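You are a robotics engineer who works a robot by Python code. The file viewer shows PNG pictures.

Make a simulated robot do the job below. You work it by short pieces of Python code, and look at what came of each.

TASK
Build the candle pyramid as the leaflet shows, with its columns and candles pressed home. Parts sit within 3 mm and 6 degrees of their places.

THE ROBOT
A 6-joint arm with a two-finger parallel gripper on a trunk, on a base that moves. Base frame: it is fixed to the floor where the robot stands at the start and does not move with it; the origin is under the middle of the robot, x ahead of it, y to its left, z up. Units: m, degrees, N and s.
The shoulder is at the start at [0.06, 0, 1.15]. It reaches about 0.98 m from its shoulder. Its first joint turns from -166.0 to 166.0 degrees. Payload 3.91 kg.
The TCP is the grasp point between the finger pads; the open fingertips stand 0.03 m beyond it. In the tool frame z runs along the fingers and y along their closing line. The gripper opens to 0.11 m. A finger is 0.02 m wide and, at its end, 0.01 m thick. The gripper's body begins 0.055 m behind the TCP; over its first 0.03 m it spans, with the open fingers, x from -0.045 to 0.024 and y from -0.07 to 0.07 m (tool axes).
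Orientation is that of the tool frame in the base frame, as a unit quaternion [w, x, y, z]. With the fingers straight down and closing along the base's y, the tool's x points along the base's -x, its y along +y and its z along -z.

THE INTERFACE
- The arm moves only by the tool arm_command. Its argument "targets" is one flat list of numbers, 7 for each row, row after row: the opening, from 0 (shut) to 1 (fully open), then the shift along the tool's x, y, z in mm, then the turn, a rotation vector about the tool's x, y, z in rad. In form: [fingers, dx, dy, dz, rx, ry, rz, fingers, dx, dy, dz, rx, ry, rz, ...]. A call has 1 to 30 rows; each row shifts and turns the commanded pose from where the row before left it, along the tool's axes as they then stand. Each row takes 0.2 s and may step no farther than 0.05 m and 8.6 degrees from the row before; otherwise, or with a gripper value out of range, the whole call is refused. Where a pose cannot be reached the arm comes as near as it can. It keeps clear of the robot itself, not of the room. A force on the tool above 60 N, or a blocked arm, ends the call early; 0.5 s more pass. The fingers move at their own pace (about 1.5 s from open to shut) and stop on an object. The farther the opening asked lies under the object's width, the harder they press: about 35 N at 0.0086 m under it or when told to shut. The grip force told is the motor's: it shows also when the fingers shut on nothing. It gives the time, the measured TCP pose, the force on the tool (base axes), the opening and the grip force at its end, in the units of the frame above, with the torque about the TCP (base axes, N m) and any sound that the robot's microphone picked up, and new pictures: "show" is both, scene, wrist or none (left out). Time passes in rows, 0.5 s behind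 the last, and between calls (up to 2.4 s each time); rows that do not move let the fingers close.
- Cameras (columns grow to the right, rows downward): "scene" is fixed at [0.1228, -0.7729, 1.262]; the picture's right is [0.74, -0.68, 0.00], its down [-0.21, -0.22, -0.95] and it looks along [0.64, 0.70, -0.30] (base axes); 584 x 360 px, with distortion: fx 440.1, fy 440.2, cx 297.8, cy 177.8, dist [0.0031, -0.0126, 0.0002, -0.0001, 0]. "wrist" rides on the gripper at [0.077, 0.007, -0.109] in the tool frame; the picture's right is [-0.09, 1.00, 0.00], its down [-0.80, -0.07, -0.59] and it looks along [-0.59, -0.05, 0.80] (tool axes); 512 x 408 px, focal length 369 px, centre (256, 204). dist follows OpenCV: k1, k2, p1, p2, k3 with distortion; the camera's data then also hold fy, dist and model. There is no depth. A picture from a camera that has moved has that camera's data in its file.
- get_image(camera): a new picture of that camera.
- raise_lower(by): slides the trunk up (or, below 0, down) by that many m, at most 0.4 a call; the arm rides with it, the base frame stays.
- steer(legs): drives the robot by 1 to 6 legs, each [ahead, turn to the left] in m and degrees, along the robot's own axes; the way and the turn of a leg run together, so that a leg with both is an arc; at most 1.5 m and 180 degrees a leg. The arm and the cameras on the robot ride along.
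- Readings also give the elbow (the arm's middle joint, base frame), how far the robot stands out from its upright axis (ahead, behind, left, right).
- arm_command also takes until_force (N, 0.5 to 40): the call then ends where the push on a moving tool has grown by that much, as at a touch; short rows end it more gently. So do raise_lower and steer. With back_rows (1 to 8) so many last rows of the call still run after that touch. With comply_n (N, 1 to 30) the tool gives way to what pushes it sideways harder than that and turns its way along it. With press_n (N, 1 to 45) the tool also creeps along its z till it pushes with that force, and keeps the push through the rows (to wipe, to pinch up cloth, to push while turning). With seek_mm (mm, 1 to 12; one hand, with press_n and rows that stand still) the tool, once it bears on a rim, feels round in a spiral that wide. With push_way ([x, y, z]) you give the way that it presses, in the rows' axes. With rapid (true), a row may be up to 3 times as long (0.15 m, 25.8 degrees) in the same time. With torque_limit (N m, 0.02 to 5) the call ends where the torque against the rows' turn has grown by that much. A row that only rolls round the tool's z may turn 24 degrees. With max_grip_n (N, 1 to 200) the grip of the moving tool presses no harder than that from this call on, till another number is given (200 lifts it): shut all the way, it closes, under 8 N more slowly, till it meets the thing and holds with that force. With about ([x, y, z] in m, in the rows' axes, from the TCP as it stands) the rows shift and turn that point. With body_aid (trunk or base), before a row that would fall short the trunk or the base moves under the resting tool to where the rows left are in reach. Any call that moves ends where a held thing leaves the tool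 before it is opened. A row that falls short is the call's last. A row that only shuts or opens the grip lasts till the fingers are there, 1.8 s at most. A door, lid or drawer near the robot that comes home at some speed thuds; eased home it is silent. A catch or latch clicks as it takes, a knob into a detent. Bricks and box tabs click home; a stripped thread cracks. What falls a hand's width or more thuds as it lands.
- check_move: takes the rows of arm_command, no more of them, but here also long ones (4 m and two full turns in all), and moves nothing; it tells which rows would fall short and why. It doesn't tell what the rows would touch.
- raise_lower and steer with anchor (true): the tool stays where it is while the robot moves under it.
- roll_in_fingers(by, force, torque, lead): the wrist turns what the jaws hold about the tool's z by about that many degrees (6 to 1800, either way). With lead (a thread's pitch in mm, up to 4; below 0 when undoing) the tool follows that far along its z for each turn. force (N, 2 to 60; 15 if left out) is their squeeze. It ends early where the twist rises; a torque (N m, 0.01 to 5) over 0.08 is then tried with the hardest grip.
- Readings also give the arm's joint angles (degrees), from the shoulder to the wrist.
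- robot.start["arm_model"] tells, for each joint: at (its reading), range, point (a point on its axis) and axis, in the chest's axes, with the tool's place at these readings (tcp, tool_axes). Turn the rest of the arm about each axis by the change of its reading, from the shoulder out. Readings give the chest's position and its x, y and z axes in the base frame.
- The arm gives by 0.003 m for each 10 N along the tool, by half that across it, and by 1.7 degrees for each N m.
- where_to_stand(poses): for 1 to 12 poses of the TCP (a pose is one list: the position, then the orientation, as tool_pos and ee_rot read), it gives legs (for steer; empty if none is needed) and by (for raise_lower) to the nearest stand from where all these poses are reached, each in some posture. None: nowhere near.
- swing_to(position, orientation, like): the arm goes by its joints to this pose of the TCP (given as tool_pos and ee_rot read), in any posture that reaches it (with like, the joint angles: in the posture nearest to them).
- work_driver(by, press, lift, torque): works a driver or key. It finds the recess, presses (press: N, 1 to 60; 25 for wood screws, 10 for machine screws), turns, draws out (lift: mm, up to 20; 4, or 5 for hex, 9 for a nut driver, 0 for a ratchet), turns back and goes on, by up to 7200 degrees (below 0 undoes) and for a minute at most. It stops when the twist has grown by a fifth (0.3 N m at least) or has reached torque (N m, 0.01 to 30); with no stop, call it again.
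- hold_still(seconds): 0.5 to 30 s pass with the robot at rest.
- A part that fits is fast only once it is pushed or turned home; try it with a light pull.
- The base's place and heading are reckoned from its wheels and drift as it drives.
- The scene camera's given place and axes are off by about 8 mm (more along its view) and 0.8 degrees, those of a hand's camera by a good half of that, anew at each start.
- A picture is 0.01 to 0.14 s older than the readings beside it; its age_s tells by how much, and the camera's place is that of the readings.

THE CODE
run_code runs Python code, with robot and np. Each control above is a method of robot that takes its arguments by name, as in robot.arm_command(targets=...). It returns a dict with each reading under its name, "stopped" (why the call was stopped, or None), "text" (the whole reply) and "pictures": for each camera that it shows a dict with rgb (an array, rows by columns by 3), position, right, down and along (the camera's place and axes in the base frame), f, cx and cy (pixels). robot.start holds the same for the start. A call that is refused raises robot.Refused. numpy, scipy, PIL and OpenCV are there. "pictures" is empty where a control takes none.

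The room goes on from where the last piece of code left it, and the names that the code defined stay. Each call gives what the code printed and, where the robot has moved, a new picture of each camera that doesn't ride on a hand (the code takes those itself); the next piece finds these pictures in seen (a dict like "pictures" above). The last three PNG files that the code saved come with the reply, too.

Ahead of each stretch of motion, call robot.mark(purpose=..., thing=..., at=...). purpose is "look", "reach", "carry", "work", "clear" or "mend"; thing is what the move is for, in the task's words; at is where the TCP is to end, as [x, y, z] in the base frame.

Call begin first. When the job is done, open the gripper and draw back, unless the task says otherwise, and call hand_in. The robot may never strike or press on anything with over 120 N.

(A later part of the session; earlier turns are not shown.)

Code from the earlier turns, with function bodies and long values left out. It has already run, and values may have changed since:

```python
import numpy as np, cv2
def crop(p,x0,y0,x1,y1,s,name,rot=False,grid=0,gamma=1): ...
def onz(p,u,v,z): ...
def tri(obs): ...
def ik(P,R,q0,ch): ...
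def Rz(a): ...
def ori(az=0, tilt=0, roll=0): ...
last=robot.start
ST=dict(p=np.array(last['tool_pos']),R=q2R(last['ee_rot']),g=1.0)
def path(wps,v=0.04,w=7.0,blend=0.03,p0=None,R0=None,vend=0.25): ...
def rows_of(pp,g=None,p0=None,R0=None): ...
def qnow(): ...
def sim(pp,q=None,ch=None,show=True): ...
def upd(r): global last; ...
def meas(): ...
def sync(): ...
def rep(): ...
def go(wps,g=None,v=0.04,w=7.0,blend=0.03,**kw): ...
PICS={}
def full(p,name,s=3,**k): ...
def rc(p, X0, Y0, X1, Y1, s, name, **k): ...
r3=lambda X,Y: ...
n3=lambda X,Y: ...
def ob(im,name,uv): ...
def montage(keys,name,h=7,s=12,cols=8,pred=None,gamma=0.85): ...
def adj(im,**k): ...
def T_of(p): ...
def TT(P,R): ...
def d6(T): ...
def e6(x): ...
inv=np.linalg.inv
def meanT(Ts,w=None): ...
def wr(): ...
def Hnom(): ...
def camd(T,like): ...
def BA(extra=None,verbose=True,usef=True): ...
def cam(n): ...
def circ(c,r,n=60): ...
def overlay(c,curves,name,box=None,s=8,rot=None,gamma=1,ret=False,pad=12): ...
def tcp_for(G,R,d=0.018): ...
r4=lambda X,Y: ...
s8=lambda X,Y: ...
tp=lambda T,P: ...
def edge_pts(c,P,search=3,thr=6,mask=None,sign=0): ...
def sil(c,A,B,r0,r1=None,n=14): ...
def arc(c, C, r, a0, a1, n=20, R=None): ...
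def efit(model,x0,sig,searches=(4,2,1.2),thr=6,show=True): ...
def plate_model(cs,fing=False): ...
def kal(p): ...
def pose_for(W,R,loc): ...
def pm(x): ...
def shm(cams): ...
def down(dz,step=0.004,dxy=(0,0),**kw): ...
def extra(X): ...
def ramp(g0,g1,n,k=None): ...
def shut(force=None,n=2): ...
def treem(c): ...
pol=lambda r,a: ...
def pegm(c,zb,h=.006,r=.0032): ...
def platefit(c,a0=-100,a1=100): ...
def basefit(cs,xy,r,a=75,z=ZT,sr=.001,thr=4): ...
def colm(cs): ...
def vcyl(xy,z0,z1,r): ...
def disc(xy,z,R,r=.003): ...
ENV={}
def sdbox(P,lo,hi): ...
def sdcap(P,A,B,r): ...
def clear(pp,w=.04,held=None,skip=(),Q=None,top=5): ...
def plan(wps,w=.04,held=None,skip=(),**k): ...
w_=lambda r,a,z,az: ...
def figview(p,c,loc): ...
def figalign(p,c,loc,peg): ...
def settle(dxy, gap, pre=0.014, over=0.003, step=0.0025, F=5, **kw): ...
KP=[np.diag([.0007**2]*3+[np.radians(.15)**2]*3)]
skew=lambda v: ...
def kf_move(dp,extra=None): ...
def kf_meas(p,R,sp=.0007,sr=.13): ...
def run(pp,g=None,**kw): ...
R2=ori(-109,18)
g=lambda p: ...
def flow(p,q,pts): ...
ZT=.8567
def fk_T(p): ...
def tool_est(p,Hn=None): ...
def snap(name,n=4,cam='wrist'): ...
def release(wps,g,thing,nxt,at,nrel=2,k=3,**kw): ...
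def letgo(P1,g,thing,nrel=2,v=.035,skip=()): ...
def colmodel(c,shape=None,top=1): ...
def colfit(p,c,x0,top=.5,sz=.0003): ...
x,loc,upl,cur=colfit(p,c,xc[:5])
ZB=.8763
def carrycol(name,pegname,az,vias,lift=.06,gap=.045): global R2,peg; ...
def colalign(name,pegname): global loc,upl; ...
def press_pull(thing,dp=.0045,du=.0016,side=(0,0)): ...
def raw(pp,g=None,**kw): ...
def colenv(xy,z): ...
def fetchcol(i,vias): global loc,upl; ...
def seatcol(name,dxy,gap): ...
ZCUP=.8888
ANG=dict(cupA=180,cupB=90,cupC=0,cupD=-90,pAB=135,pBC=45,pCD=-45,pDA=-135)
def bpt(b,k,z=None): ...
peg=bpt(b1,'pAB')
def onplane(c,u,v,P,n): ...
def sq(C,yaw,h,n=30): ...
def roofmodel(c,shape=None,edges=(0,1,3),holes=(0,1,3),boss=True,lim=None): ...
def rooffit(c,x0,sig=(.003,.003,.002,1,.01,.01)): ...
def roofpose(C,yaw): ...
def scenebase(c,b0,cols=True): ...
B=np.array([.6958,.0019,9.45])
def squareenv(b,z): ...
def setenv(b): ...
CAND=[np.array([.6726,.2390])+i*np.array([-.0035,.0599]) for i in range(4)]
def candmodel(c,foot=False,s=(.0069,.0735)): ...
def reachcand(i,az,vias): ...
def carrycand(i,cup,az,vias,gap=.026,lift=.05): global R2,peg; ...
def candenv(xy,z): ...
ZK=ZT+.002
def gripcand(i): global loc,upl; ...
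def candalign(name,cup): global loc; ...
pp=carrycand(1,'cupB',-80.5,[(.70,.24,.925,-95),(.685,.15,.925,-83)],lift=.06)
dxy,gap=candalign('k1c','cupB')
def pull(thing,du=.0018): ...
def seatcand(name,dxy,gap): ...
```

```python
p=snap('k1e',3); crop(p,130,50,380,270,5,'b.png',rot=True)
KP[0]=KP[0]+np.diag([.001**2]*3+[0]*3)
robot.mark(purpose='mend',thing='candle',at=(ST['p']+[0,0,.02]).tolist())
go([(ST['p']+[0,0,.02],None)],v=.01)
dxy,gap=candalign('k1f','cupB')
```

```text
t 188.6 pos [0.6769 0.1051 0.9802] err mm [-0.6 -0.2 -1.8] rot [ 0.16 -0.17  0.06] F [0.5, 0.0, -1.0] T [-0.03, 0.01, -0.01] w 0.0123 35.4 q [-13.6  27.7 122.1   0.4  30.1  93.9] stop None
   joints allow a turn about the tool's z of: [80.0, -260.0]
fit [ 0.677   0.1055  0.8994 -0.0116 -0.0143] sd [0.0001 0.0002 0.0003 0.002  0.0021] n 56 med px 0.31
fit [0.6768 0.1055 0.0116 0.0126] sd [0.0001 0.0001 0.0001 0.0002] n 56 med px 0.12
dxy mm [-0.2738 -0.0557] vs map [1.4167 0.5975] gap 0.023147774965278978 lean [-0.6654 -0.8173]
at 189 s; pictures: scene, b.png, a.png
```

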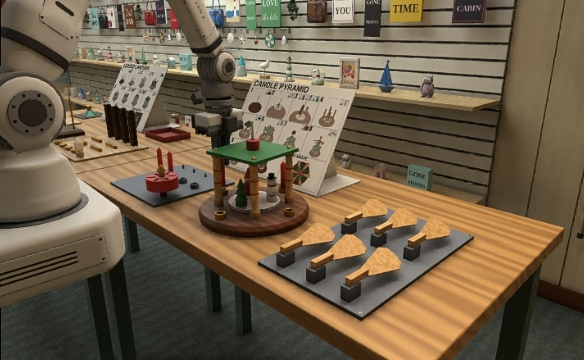

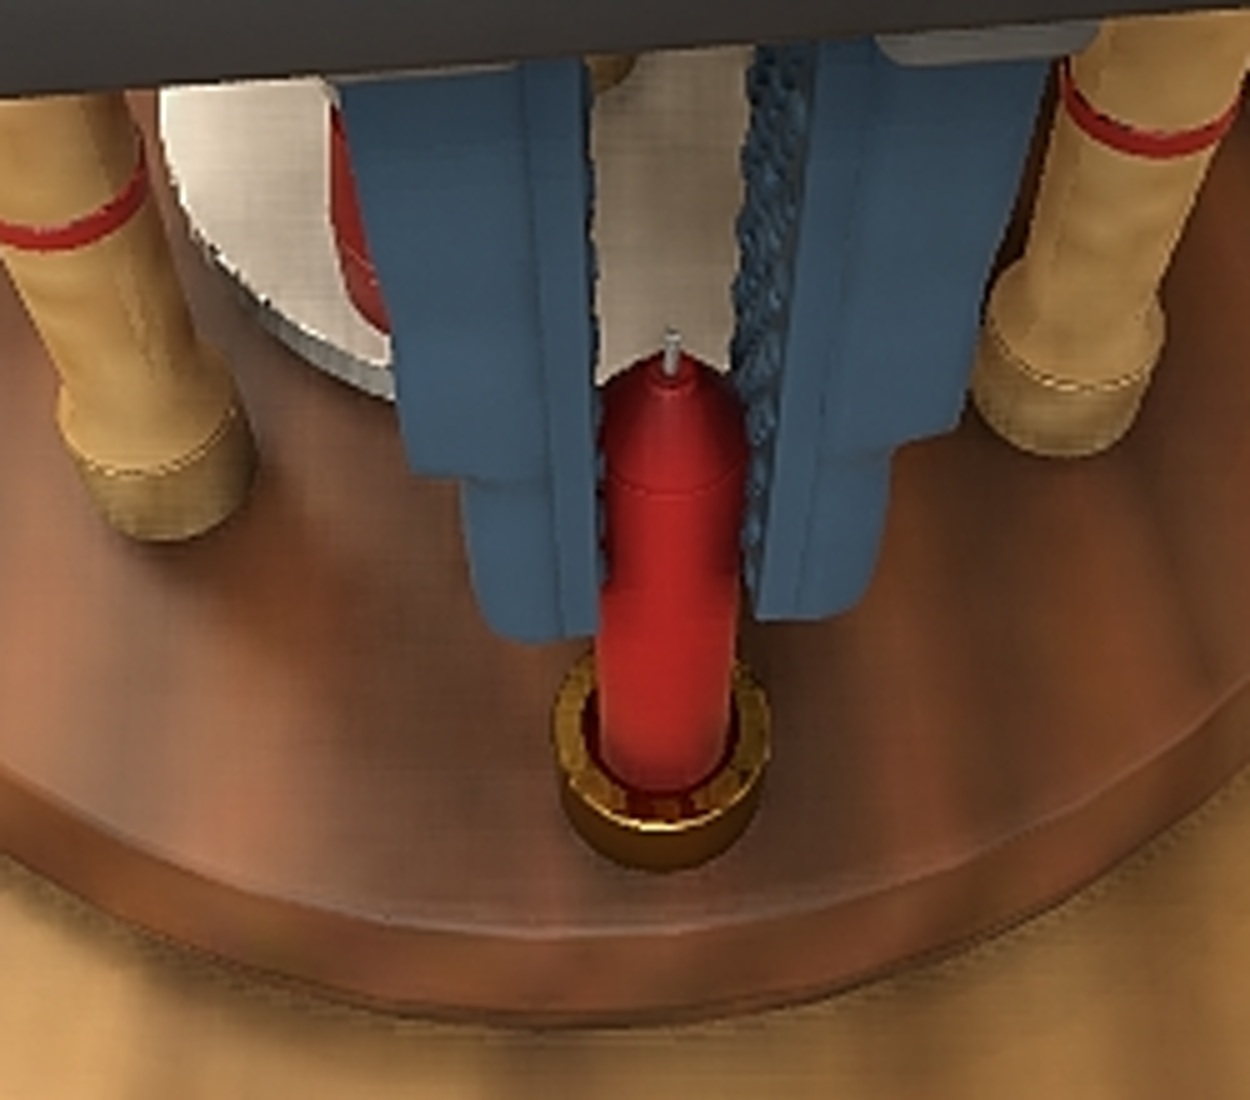

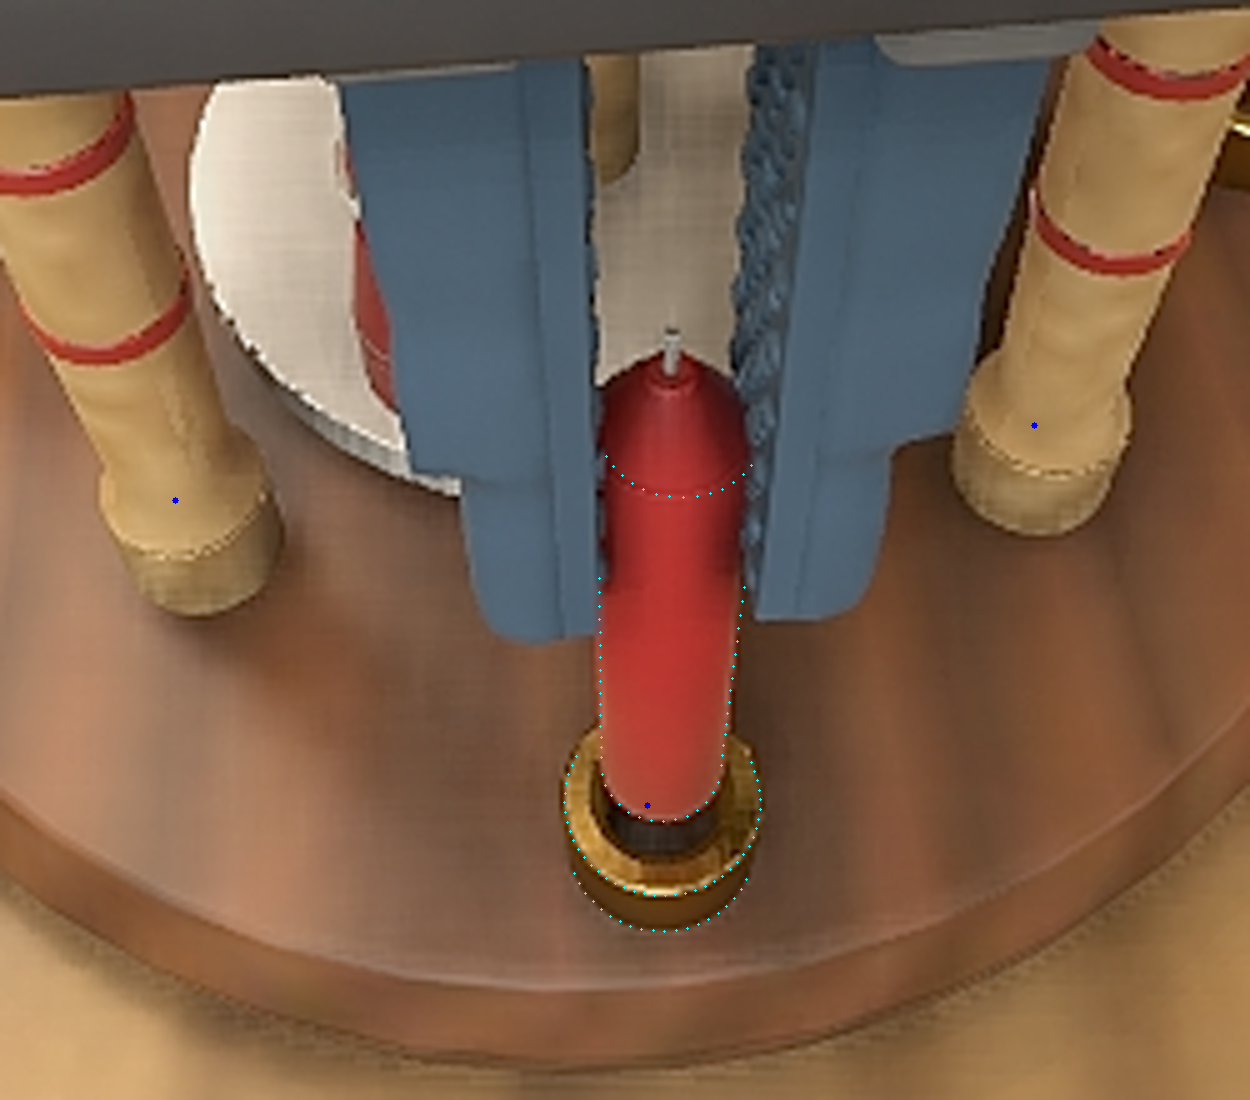

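```python
robot.mark(purpose='work',thing='candle',at=(ST['p']+[0,0,-gap]).tolist())
P=ST['p'].copy()+[-.0003,0,0]; R=ST['R'].copy()
zs=[.004,.008]+list(np.arange(.0105,gap+.0061,.0025))+[gap+.006]*2
r=run([(P-[0,0,z],R) for z in zs],until_force=22)
p=snap('k1g',2); print('foot above base',tp(tool_est(p),loc)[0]-[*peg[:2],ZB])
```

```text
t 191.2 pos [0.6777 0.1057 0.9585] err mm [1.  0.8 6.9] rot [ 0.12 -0.16  0.07] F [1.1, 1.3, 16.1] T [-0.01, 0.1, 0.03] w 0.0123 35.2 q [-13.6  30.6 122.2   0.4  27.   93.8] stop None
   joints allow a turn about the tool's z of: [80.0, -260.0] | heard: snap
foot above base [0.001  0.0006 0.0009]
at 191 s; pictures: scene
```

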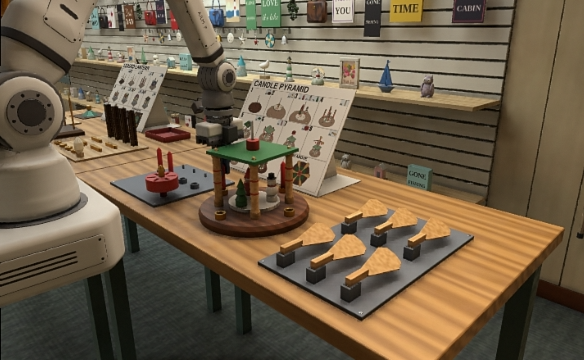

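```python
def pull(thing,Ft=2.0,k=2.7):
    robot.mark(purpose='work',thing=thing,at=(ST['p']+[0,0,.003]).tolist())
    F=np.array(last['wrist_force'])
    for it in range(3):
        dz=(F[2]+Ft+.3)/k/1000; P=ST['p']+[F[0]*.00012,F[1]*.00012,dz]
        r=raw([(P-[0,0,dz/2],ST['R'])]+[(P,ST['R'])]*3)
        F=np.array(r['mean force']) if 'mean force' in r else np.array(r['wrist_force'])
        if 'heard' in r['text']: print('SOUND'); return False
        if F[2]<-Ft*.75: print('holds',F); return True
    print('no tension'); return False
pull('candle')
```

```text
t 192.1 pos [0.6777 0.1059 0.9586] err mm [ 0.5  0.5 -3.1] rot [-0.15 -0.07 -0.01] F [2.0, -1.6, -2.8] T [-0.09, -0.04, -0.02] w 0.0123 34.9 q [-13.7  30.4 122.4   0.1  27.   94.3] stop None
   mean force: [1.0, -1.91, -0.36] | joints allow a turn about the tool's z of: [80.0, -260.0]
t 193.0 pos [0.6778 0.1058 0.9586] err mm [ 0.4  0.7 -3.8] rot [-0.    0.1  -0.01] F [-0.1, -1.2, -2.8] T [-0.06, 0.0, 0.02] w 0.0123 34.7 q [-13.6  30.5 122.3   0.3  27.1  94. ] stop None
   mean force: [0.22, -0.14, -2.25] | joints allow a turn about the tool's z of: [80.0, -260.0]
holds [ 0.22 -0.14 -2.25]
at 193 s; pictures: scene
```

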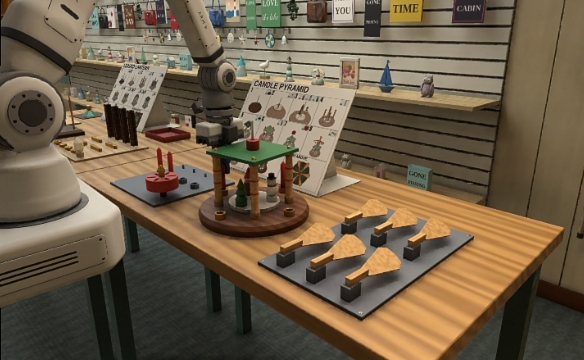

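```python
ENV['pcandB']=candenv(peg[:2],ZB); ZK=ZT+.001
KP[0]=KP[0]+np.diag([.003**2]*3+[0]*3)
letgo(ST['p']+[0,.003,.05],.26,'candle')
p,c=reachcand(2,-40,[])
gripcand(2)
pp=carrycand(2,'cupA',9.5,[(.655,.21,.93,-20),(.568,.11,.93,0),(.565,.02,.925,8)],lift=.06)
```

```text
t 195.0 pos [0.6789 0.1085 1.0092] err mm [ 1.5  0.4 -3.2] rot [-0.07  0.02 -0.01] F [0.3, -0.6, 0.2] T [0.0, 0.02, -0.02] w 0.0284 0.1 q [-14.   24.4 121.1   0.2  34.3  94.4] stop None
   joints allow a turn about the tool's z of: [70.0, -260.0]
n 10 maxerr 0.0000 max step [5. 3. 4. 0. 3. 3.] 
 min [-41.  24. 101.  -0.  34.  81.] max [-14.  42. 121.   0.  42.  94.] end [-41.  42. 101.  -0.  36.  81.] min|q5| 34
clearance mm: [('tip', 'cand2', np.float64(9.4), 8), ('finger', 'cand2', np.float64(9.4), 9), ('tip', 'pcandB', np.float64(23.1), 0), ('finger', 'roof', np.float64(37.4), 0), ('finger', 'pcandB', np.float64(41.4), 1)]
t 197.4 pos [0.6646 0.3591 0.9383] err mm [-1.   0.3 -1.4] rot [ 0.07 -0.15  0.12] F [0.1, 1.3, 0.9] T [-0.04, 0.02, -0.02] w 0.0333 0.1 q [-40.8  42.4 101.5   0.   36.1  80.7] stop None
   joints allow a turn about the tool's z of: [90.0, -250.0]
fit [0.6653 0.3594] sd [0.     0.0001] n 55 med px 0.11
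candle in hand [-0.0001  0.0015  0.0811]
t 198.4 pos [0.664  0.3598 0.9385] err mm [-1.6  0.1  0.1] rot [ 0.06 -0.13  0.07] F [0.5, -0.1, -0.3] T [0.03, 0.01, 0.02] w 0.0127 34.5 q [-40.8  42.5 101.3   0.   36.2  80.7] stop None
   mean force: [-0.36, 0.19, 0.22] | joints allow a turn about the tool's z of: [90.0, -250.0]
[-0.0001  0.      0.0806]
n 16 maxerr 0.0000 max step [6. 3. 6. 0. 3. 9.] 
 min [-41.  13. 101.  -0.  22. -12.] max [  3.  42. 142.   0.  42.  81.] end [  3.  19. 139.  -0.  22. -12.] min|q5| 22
clearance mm: [('held0', 'cupA', np.float64(14.1), 15), ('finger', 'roof', np.float64(21.4), 15), ('bulge', 'roof', np.float64(28.1), 15), ('body', 'roof', np.float64(28.5), 15), ('finger', 'cand3', np.float64(29.0), 0)]
at 198 s; pictures: scene, b.png
```

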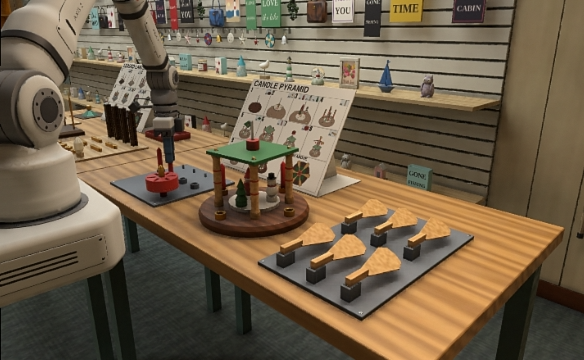

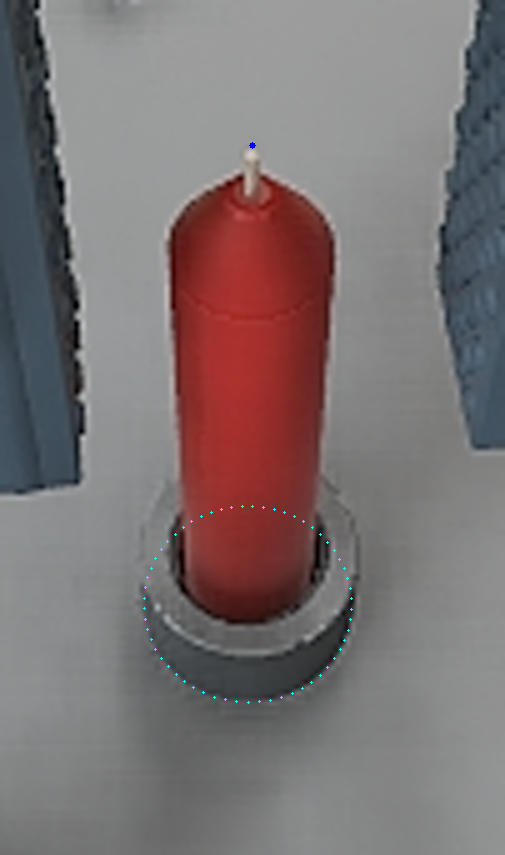

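```python
def candalign(name,cup):
    global loc
    p=snap(name,4); c=cam(name); Tt=tool_est(p); m=candmodel(c,True,(.0068,.0725))
    x=efit(m,np.r_[tp(Tt,loc)[0],0,0],[.002,.002,.0003,.015,.015],searches=(3,2,1),thr=2)
    def mc(y):
        C=np.array([y[0],y[1],ZB]); return [(c,arc(c,C,y[2],-65,65,20)),(c,arc(c,C+[0,0,y[3]],y[2],-115,115,40))]
    y=efit(mc,[*bpt(B,cup)[:2],.0118,.0125],[.002,.002,.0002,.0003],searches=(4,2,1),thr=4)
    d=y[:2]-x[:2]; print('dxy mm',d*1000,'vs map',(bpt(B,cup)[:2]-x[:2])*1000,'gap',x[2]-ZB,'lean',np.degrees(x[3:5]))
    overlay(c,[k[1] for k in m(x)]+[k[1] for k in mc(y)]+[bpt(B,k,ZB+.012) for k in ANG],'a.png',box=(130,50,380,270),s=5,gamma=.8)
    loc=(inv(Tt)@np.r_[x[:3],1])[:3]; peg[:2]=y[:2]
    return d,x[2]-ZB
robot.mark(purpose='carry',thing='candle',at=pose_for([*peg[:2],ZB],R2,loc).tolist())
run(pp,0); del ENV['cand2']
dxy,gap=candalign('k2c','cupA')
```

```text
t 202.0 pos [ 0.5887 -0.016   0.983 ] err mm [-2.8 -0.5  0.1] rot [-0.11 -0.01 -0.21] F [0.1, 0.7, -1.2] T [-0.02, 0.0, -0.05] w 0.0127 35.2 q [  2.6  18.9 138.9  -0.6  22.3 -11.1] stop None
   joints allow a turn about the tool's z of: [180.0, -160.0]
fit [ 0.59   -0.0158  0.9024  0.0053 -0.0175] sd [0.0002 0.0001 0.0004 0.0024 0.0022] n 46 med px 0.20
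fit [ 0.5947 -0.0165  0.0123  0.0005] sd [0.0001 0.0001 0.0001 0.0003] n 60 med px 0.18
dxy mm [ 4.6981 -0.7629] vs map [1.5366 0.3282] gap 0.026088297292362728 lean [ 0.303  -1.0027]
at 202 s; pictures: scene, a.png
```

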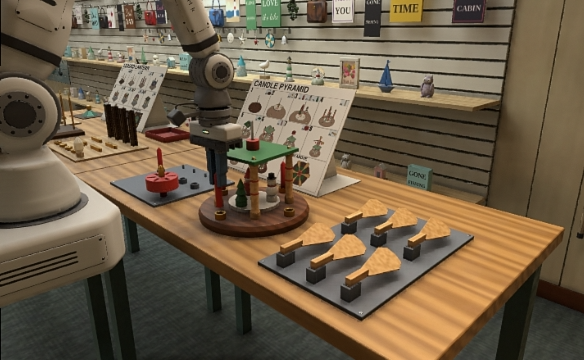

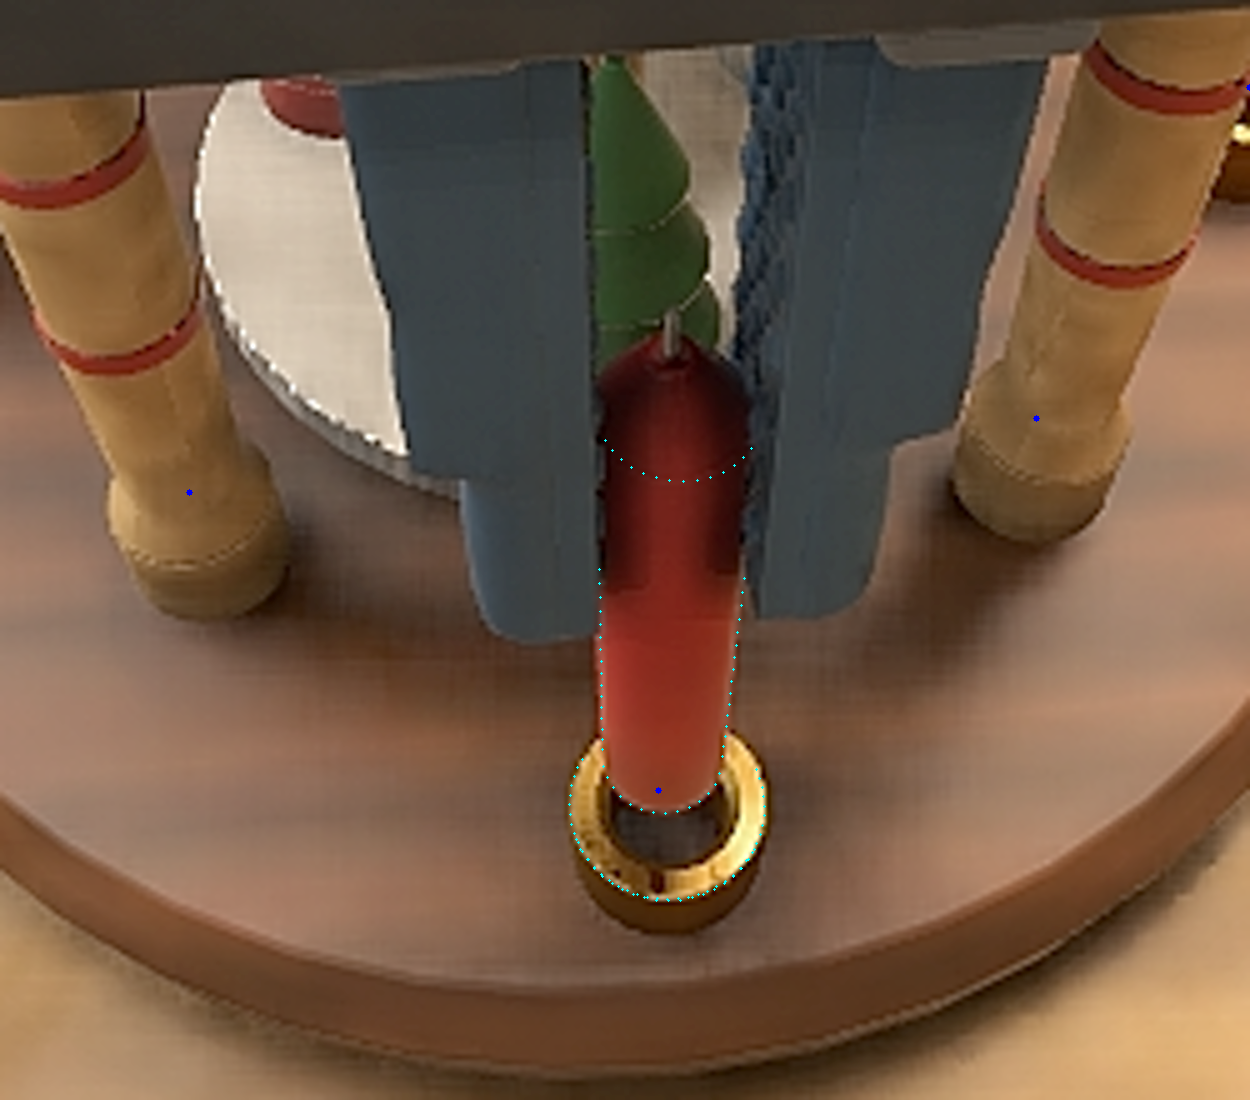

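```python
def cupfit(c,xy0):
    def mc(y):
        C=np.array([y[0],y[1],ZB]); return [(c,arc(c,C,.0117,-55,55,20)),(c,arc(c,C+[0,0,.0127],.0117,-115,115,40))]
    return efit(mc,xy0,[.003,.003],searches=(2.5,1.5,1),thr=4),mc
def basefit2(c,b0,cup,cols):
    def m(b):
        C=bpt(b,cup,ZB); return [(c,arc(c,C,.0117,-55,55,20)),(c,arc(c,C+[0,0,.0127],.0117,-115,115,40))]+[(c,arc(c,bpt(b,k,ZB),.0109,-70,70,20)) for k in cols]
    return efit(m,b0,[.003,.003,1],searches=(2.5,1.5,1),thr=4),m
c=cam('k2c'); foot=tp(tool_est(PICS['k2c']),loc)[0]
y,mc=cupfit(c,onz(c,379.5-668/5,269.5-803/5,ZCUP)[:2])
b2,m=basefit2(c,B+[-.002,-.001,.2],'cupA',('pAB','pDA')); print(b2-B, y-foot[:2])
overlay(c,[k[1] for k in mc(y)]+[k[1] for k in m(b2)[2:]],'a.png',box=(130,50,380,270),s=5,gamma=.8)
```

```text
fit [ 0.5897 -0.0166] sd [0.0001 0.0001] n 60 med px 0.17
fit [0.6939 0.001  9.6236] sd [0.     0.0001 0.0685] n 97 med px 0.19
[-0.0019 -0.0009  0.1736] [-0.0003 -0.0009]
at 202 s; pictures: a.png
```

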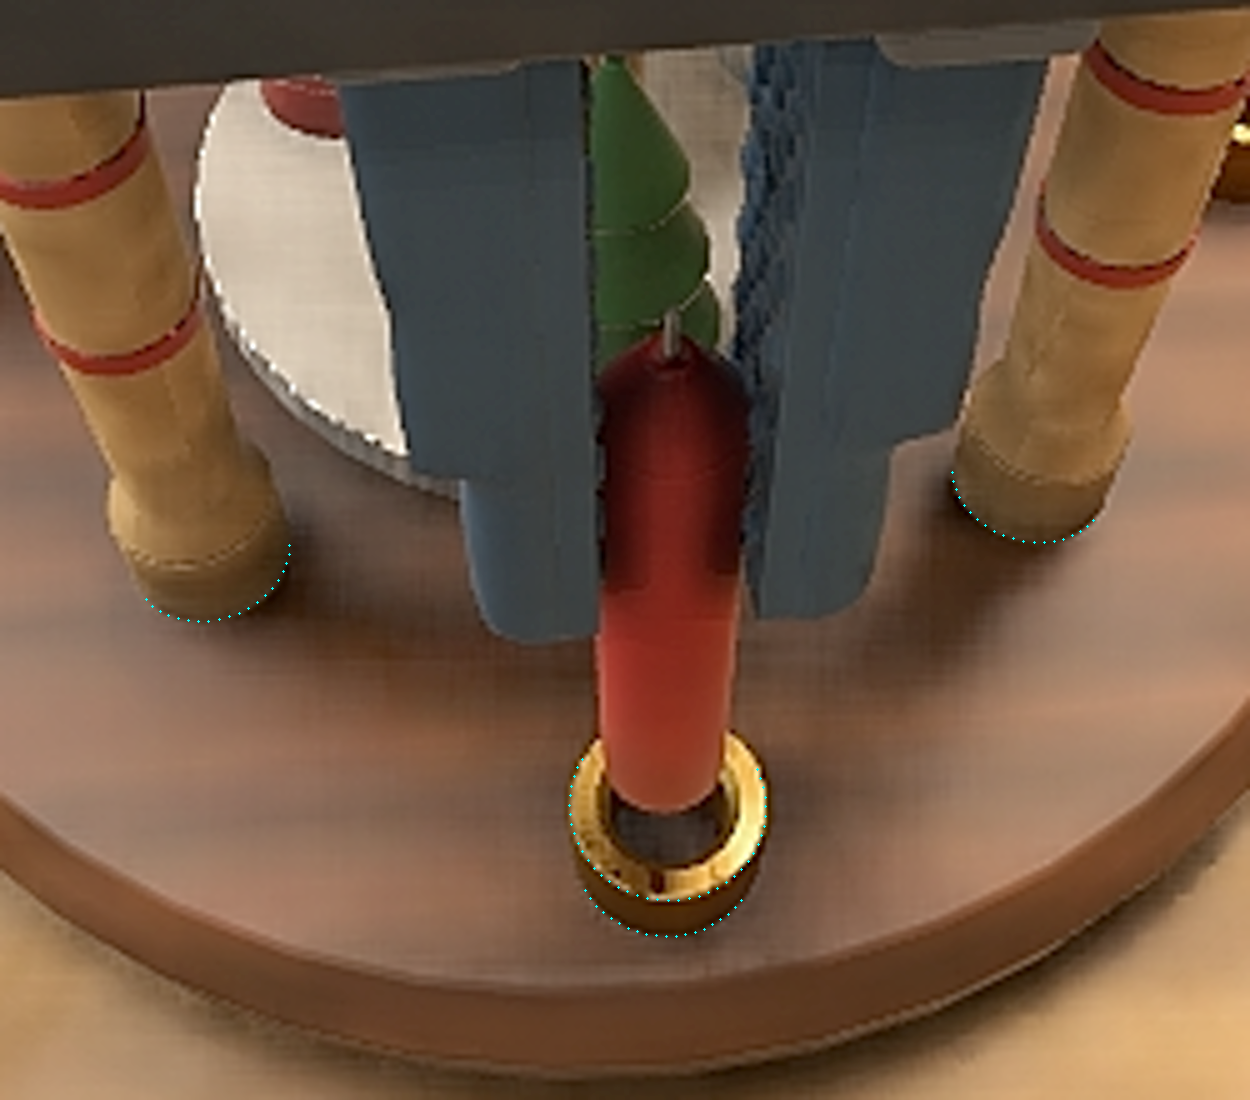

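```python
B=b2.copy(); peg[:2]=y
def seatcand(name,dxy,gap,over=.006):
    robot.mark(purpose='work',thing='candle',at=(ST['p']+[dxy[0],dxy[1],-gap]).tolist())
    P=ST['p'].copy()+[dxy[0],dxy[1],0]; R=ST['R'].copy()
    zs=[.003,.007]+list(np.arange(.0105,gap+over,.0025))+[gap+over]*2
    r=run([(P-[0,0,z],R) for z in zs],until_force=20)
    p=snap(name,2); h=tp(tool_est(p),loc)[0]-[*peg[:2],ZB]; print('foot above base',h)
    if h[2]<.002 and 'snap' in r['text']: return pull('candle')
    crop(p,130,50,380,270,6,'a.png',rot=True)
seatcand('k2d',[-.0003,-.0009],gap)
```

```text
t 204.8 pos [ 0.5904 -0.0165  0.9551] err mm [ 0.6 -0.2  4.3] rot [-0.12 -0.27  0.28] F [0.1, -1.5, 9.3] T [-0.08, 0.01, 0.01] w 0.0127 34.5 q [  2.8  23.4 139.1  -0.6  17.3 -11.8] stop None
   joints allow a turn about the tool's z of: [180.0, -160.0]
foot above base [ 0.0022 -0.0002 -0.0017]
at 205 s; pictures: scene, a.png
```

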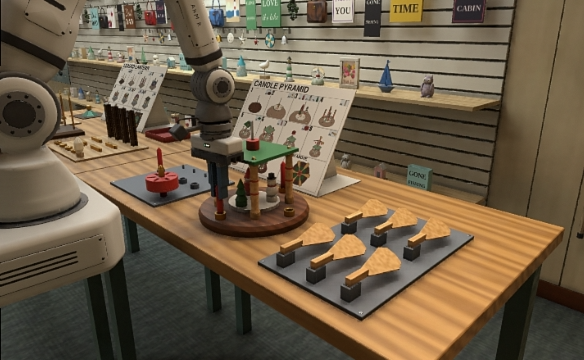

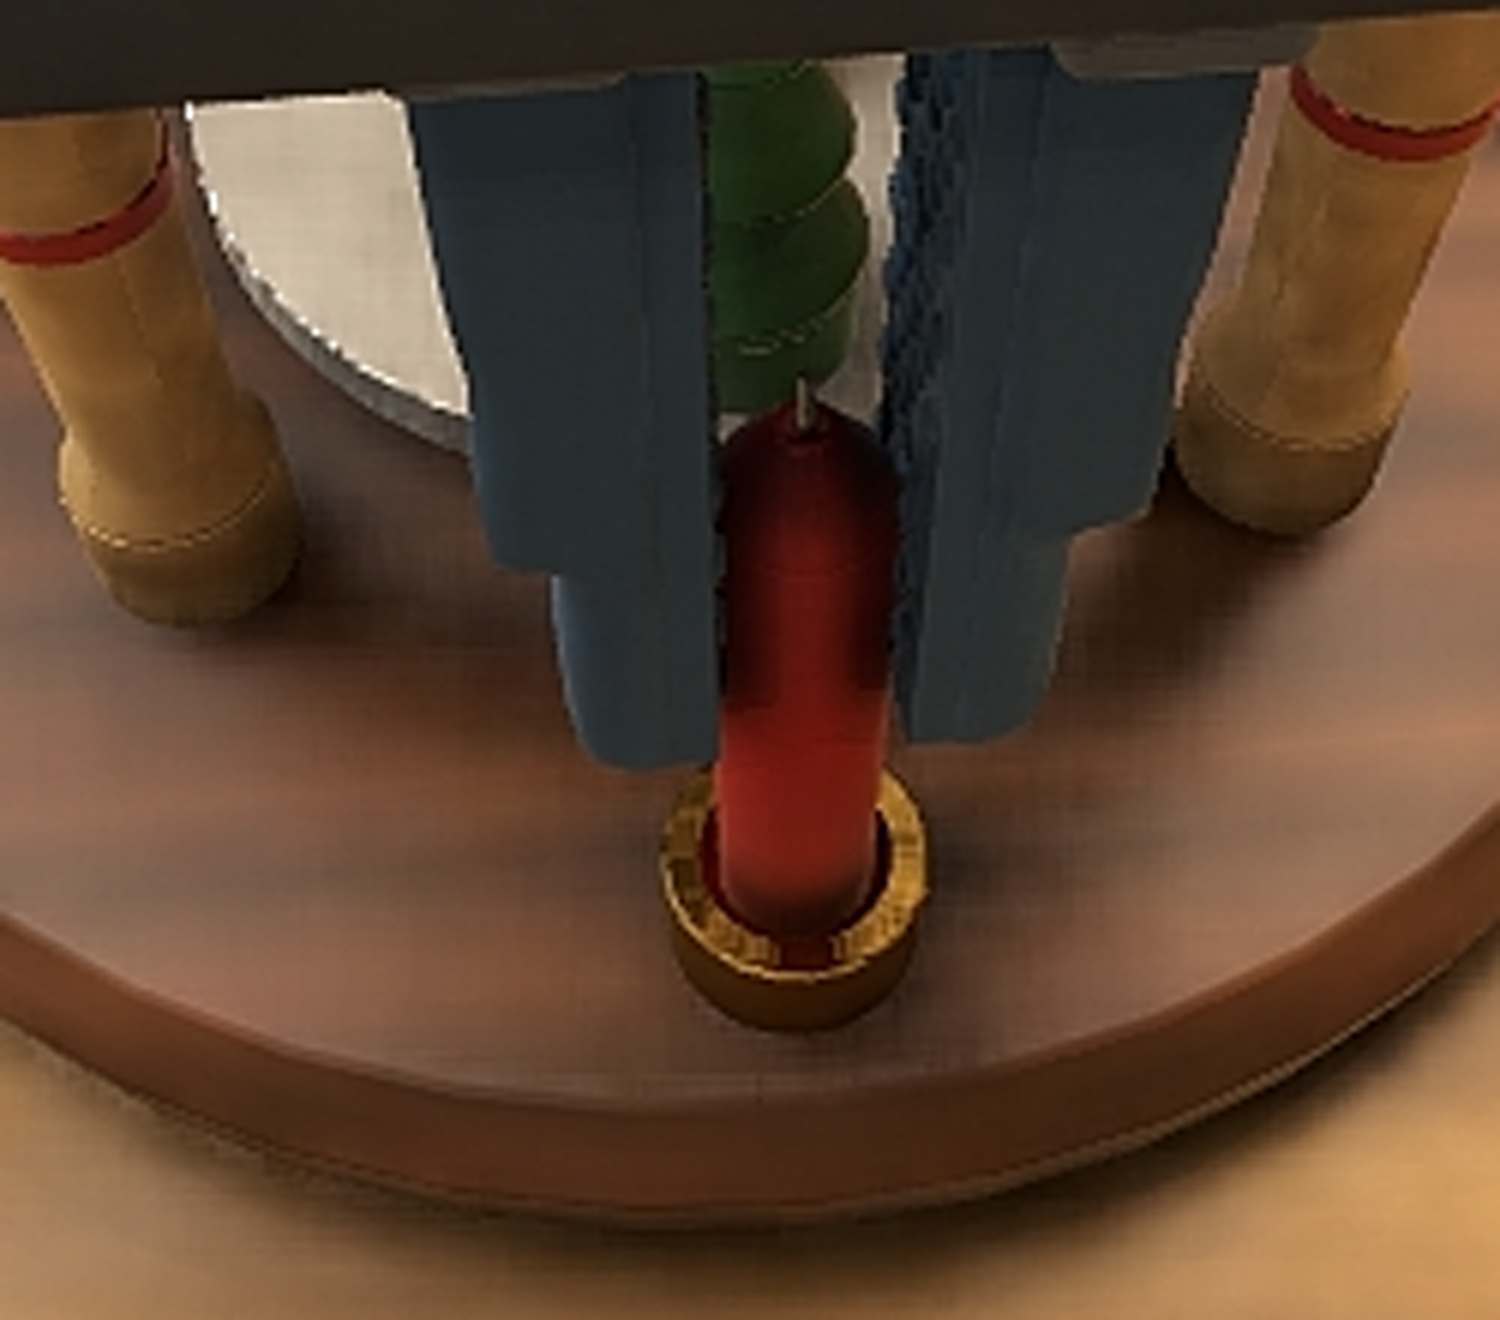

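```python
P=ST['p']+[0,-.0002,-.0035]; r=raw([(P+[0,0,.0017],ST['R'])]+[(P,ST['R'])]*3)
if 'snap' in r['text']: pull('candle')
```

```text
t 205.7 pos [ 0.5904 -0.0168  0.9552] err mm [-0.  -0.2  6.1] rot [ 0.15 -0.19  0.3 ] F [2.2, 0.1, 21.9] T [0.06, 0.12, -0.03] w 0.0127 34.9 q [  3.   23.5 139.    0.1  17.4 -12.7] stop None
   mean force: [2.1, 0.1, 22.06] | joints allow a turn about the tool's z of: [180.0, -160.0] | heard: snap
t 206.6 pos [ 0.5903 -0.0168  0.9556] err mm [-0.4 -0.2 -2.5] rot [ 0.14 -0.08  0.3 ] F [0.8, -0.1, -2.8] T [0.04, 0.03, 0.0] w 0.0127 34.8 q [  3.   23.2 139.2   0.1  17.5 -12.6] stop None
   mean force: [2.63, -0.29, -1.72] | joints allow a turn about the tool's z of: [180.0, -160.0]
holds [ 2.63 -0.29 -1.72]
at 207 s; pictures: scene
```

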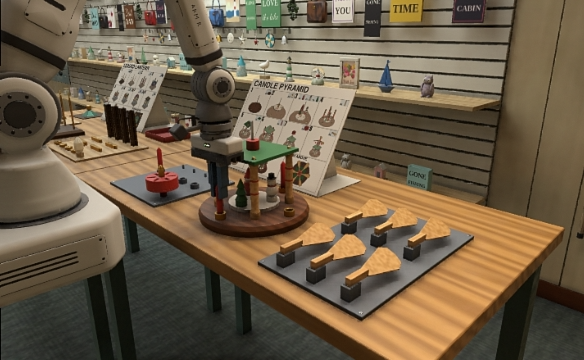

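```python
ENV['pcandA']=candenv(peg[:2],ZB); setenv(B)
KP[0]=KP[0]+np.diag([.003**2]*3+[0]*3)
letgo(ST['p']+[-.004,0,.052],.26,'candle')
ZKG=ZT+.084
p,c=reachcand(3,20,[([.565,.08,1.015],ori(12,0))])
gripcand(3)
pp=carrycand(3,'cupD',99.6,[(.64,.25,.945,30),(.565,.08,.975,45),(.56,-.03,.98,60),(.63,-.135,.96,82),(.705,-.125,.93,98)],lift=.06)
```

```text
t 208.6 pos [ 0.5877 -0.0162  1.0089] err mm [ 1.   0.4 -1.2] rot [0.24 0.05 0.19] F [-0.3, -0.1, -0.4] T [0.02, -0.02, 0.03] w 0.0283 0.0 q [  3.1  14.3 138.8   0.   26.9 -12.7] stop None
   joints allow a turn about the tool's z of: [180.0, -160.0]
n 15 maxerr 0.0000 max step [7. 4. 7. 0. 3. 6.] 
 min [-45.  13.  93.  -0.  27. -13.] max [  3.  46. 141.   0.  46.  25.] end [-45.  46.  93.  -0.  41.  25.] min|q5| 27
clearance mm: [('tip', 'cand3', np.float64(8.4), 13), ('finger', 'cand3', np.float64(8.4), 14), ('tip', 'pcandA', np.float64(20.1), 0), ('finger', 'roof', np.float64(20.8), 3), ('tip', 'roof', np.float64(23.8), 3)]
t 212.0 pos [0.6621 0.4192 0.9428] err mm [0.  0.5 2.1] rot [-0.07 -0.25 -0.19] F [0.7, -0.7, 0.1] T [0.01, 0.03, 0.01] w 0.033 0.1 q [-45.4  46.   92.8  -0.3  41.   25.8] stop None
   joints allow a turn about the tool's z of: [140.0, -190.0]
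fit [0.6619 0.4197] sd [0.0001 0.    ] n 51 med px 0.19
candle in hand [0.0008 0.0018 0.0855]
t 213.0 pos [0.6614 0.4206 0.9432] err mm [-0.6  0.4  1.2] rot [ 0.05 -0.11 -0.13] F [0.2, 0.3, -0.3] T [0.0, 0.03, 0.0] w 0.0124 35.4 q [-45.6  46.1  92.6  -0.2  41.1  26. ] stop None
   mean force: [-0.42, -0.05, 0.19] | joints allow a turn about the tool's z of: [140.0, -190.0]
[0.001  0.     0.0846]
n 25 maxerr 0.0000 max step [ 6.  4.  5.  0.  3. 11.] 
 min [ -46.    4.   92.   -0.   34. -113.] max [ 18.  46. 140.  -0.  46.  26.] end [  13.   30.  116.   -0.   34. -112.] min|q5| 34
clearance mm: [('held0', 'cupD', np.float64(14.1), 24), ('tip', 'roof', np.float64(19.0), 18), ('finger', 'roof', np.float64(20.4), 24), ('held0', 'roof', np.float64(24.8), 18), ('held0', 'pcandA', np.float64(29.7), 16)]
at 213 s; pictures: scene, b.png
```

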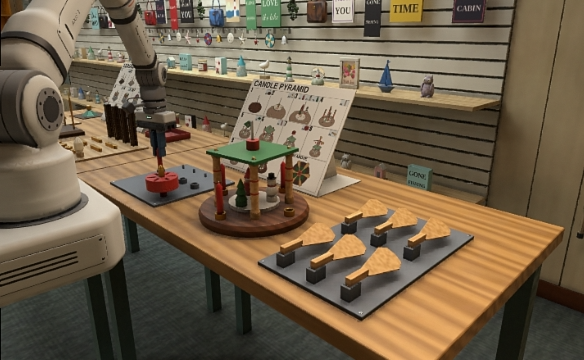

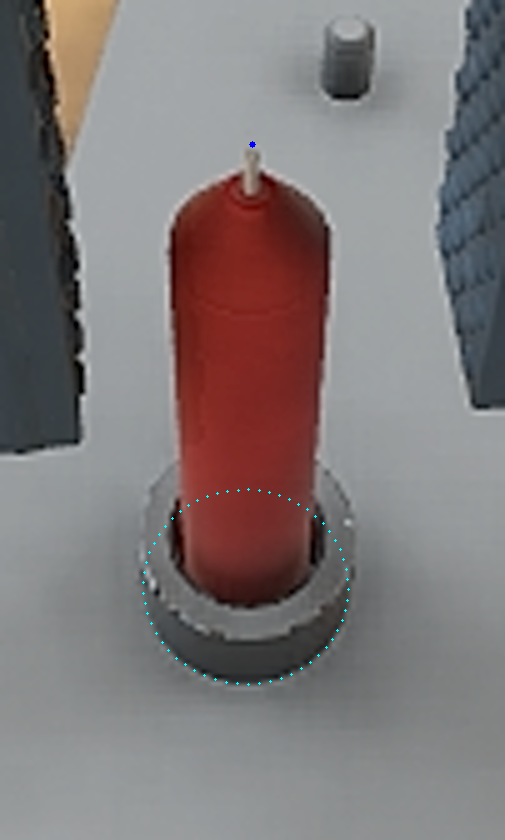

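```python
robot.mark(purpose='carry',thing='candle',at=pose_for([*peg[:2],ZB],R2,loc).tolist())
run(pp,0); del ENV['cand3']
p=snap('k3c',4); c=cam('k3c'); Tt=tool_est(p); m=candmodel(c,True,(.0068,.0725))
x=efit(m,np.r_[tp(Tt,loc)[0],0,0],[.002,.002,.0003,.015,.015],searches=(3,2,1),thr=2); loc=(inv(Tt)@np.r_[x[:3],1])[:3]
y,mc=cupfit(c,bpt(B,'cupD')[:2]); b2,mb=basefit2(c,B,'cupD',('pDA','pCD'))
dxy=y-x[:2]; gap=x[2]-ZB; print(dxy,gap,b2-B)
overlay(c,[k[1] for k in m(x)]+[k[1] for k in mc(y)]+[k[1] for k in mb(b2)[2:]],'a.png',box=(130,50,380,270),s=5,gamma=.8)
```

```text
t 218.4 pos [ 0.7128 -0.1029  0.9856] err mm [ 1.4 -0.6 -1.3] rot [-0.07 -0.09  0.13] F [-0.2, 0.1, 0.2] T [-0.01, 0.04, -0.02] w 0.0124 34.5 q [  12.7   30.3  115.7   -0.1   33.9 -112.2] stop None
   joints allow a turn about the tool's z of: [280.0, -60.0]
fit [ 0.7129 -0.1038  0.9008  0.0073  0.0064] sd [0.0001 0.0001 0.0003 0.0019 0.0022] n 54 med px 0.25
fit [ 0.7131 -0.1025] sd [0.0001 0.0001] n 47 med px 0.57
fit [0.6957 0.0016 9.6254] sd [0.0001 0.0001 0.0807] n 81 med px 0.29
[0.0002 0.0013] 0.024485814811020412 [0.0018 0.0006 0.0017]
at 218 s; pictures: scene, a.png
```

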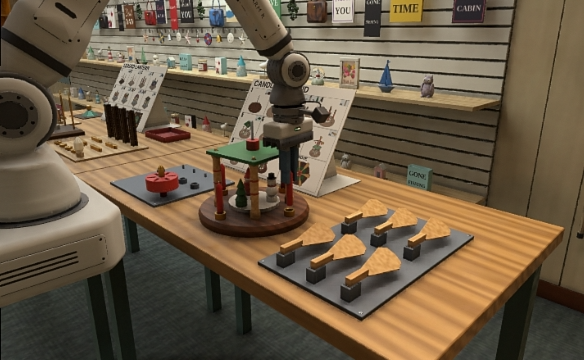

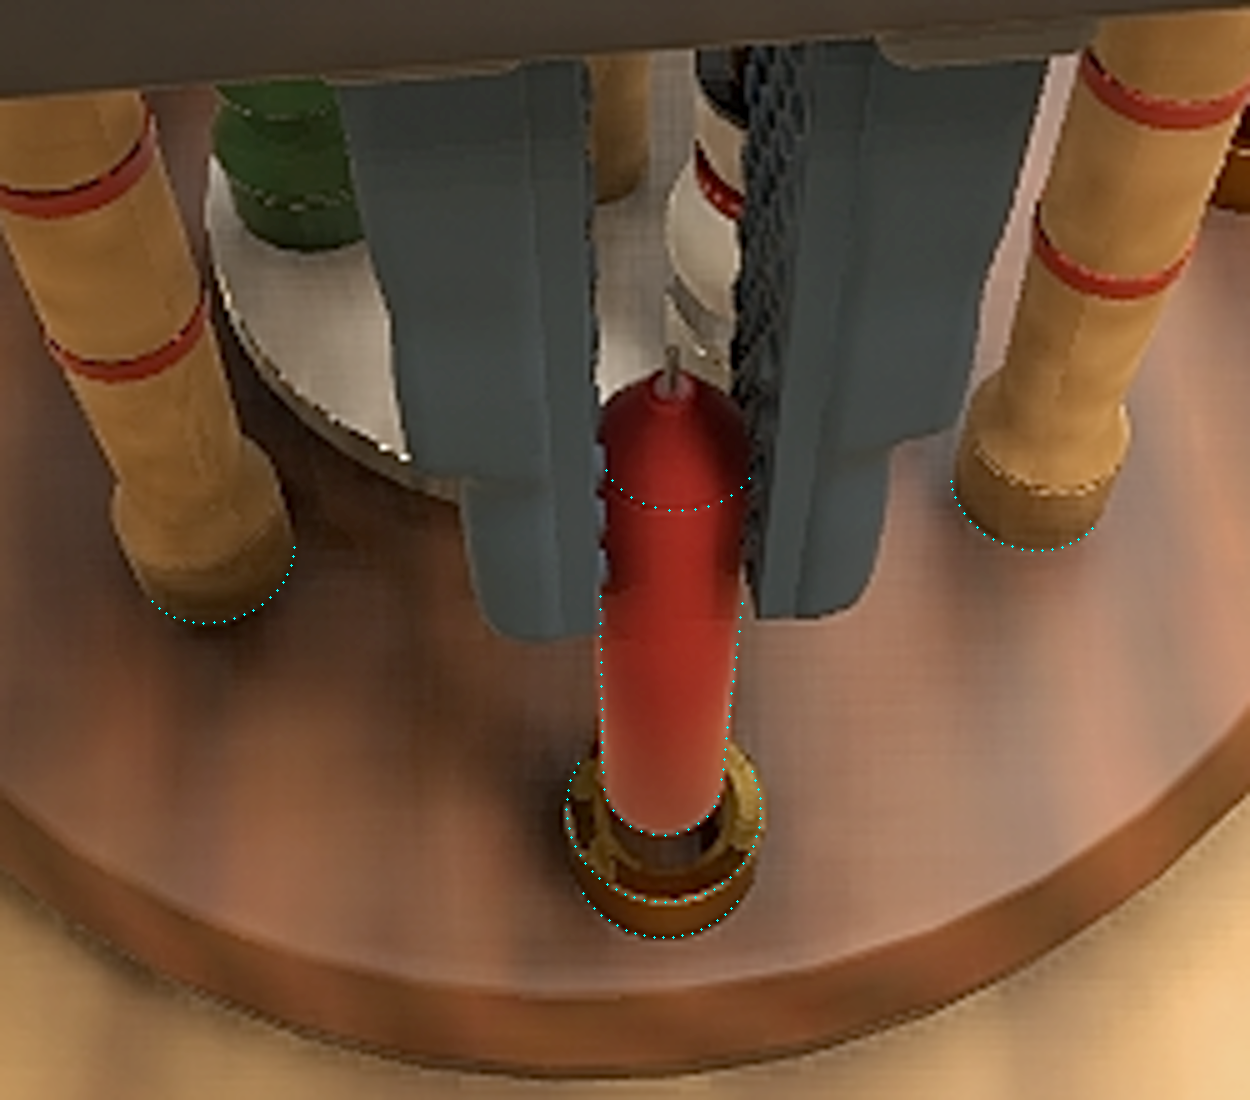

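```python
peg[:2]=y; seatcand('k3d',[.0002,.0011],gap,over=.0075)
```

```text
t 221.2 pos [ 0.7129 -0.102   0.9598] err mm [ 0.4 -0.3  6. ] rot [0.03 0.05 0.08] F [-0.2, -2.1, 16.2] T [0.05, 0.06, -0.02] w 0.0124 34.9 q [  12.5   33.4  115.7    0.    31.  -112.1] stop None
   joints allow a turn about the tool's z of: [280.0, -60.0] | heard: snap
foot above base [ 0.0004  0.     -0.0007]
t 222.1 pos [ 0.7128 -0.1022  0.9598] err mm [-0.  -0.2 -3.7] rot [ 0.19  0.03 -0.  ] F [2.6, 0.0, 0.6] T [0.11, -0.1, 0.03] w 0.0124 34.9 q [  12.7   33.2  115.9    0.4   30.8 -112.6] stop None
   mean force: [2.36, 0.16, -0.22] | joints allow a turn about the tool's z of: [280.0, -60.0]
t 223.0 pos [ 0.7128 -0.1022  0.9598] err mm [-0.3 -0.2 -4.5] rot [ 0.19  0.03 -0.16] F [2.9, 0.3, -2.0] T [0.08, -0.1, 0.02] w 0.0124 34.6 q [  12.7   33.2  116.     0.4   30.8 -112.6] stop None
   mean force: [3.22, 0.22, -2.23] | joints allow a turn about the tool's z of: [280.0, -60.0]
holds [ 3.22  0.22 -2.23]
at 223 s; pictures: scene
```

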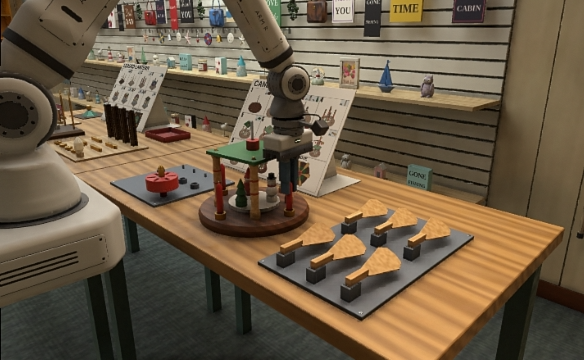

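```python
ENV['pcandD']=candenv(peg[:2],ZB); B=(B+b2)/2
c=cam('tr1'); cs_=cam('s0'); cw=cam('w1')
def hubm(x):
    C=x[:3]; r=x[3]
    return [(c,arc(c,C,r,-180,180,80)),(cs_,arc(cs_,C,r,-100,100,30)),(cs_,arc(cs_,C-[0,0,x[4]],r,-75,75,30)),(c,arc(c,C-[0,0,x[4]],r,-70,30,20)),(cw,arc(cw,C,r,100,260,30))]+[(cs_,k) for k in sil(cs_,[x[0],x[1],ZT+.001],[x[0],x[1],ZT+.006],x[5],n=4)]
h0=tri([(c,*r3(1128,706)),(cs_,161.2,176.3)]); print(h0)
xh=efit(hubm,[*h0[0],.04,.03,.009],[.002,.002,.002,.002,.003,.001],searches=(3,2,1),thr=4)
print('finial top',tri([(c,*r3(1150,655)),(cs_,160.2,164.3)]))
k=lambda X,Y:(511.5-(500+X/2)/3,299.5-(540+Y/2)/3)
a=overlay(c,[m_[1] for m_ in hubm(xh) if m_[0] is c],'a.png',s=10,gamma=.8)
overlay(cs_,[m_[1] for m_ in hubm(xh) if m_[0] is cs_],'b.png',s=18,gamma=.7)
```

```text
(array([0.5812, 0.2385, 0.9093]), [array([-0.1,  0.9]), array([-0.3,  0.1])])
fit [0.5824 0.2389 0.9102 0.0394 0.0293 0.0086] sd [0.0001 0.0001 0.0002 0.0001 0.0003 0.0003] n 184 med px 0.25
finial top (array([0.5826, 0.24  , 0.9406]), [array([-0.1,  0.7]), array([-0.2,  0.1])])
at 223 s; pictures: a.png, b.png
```

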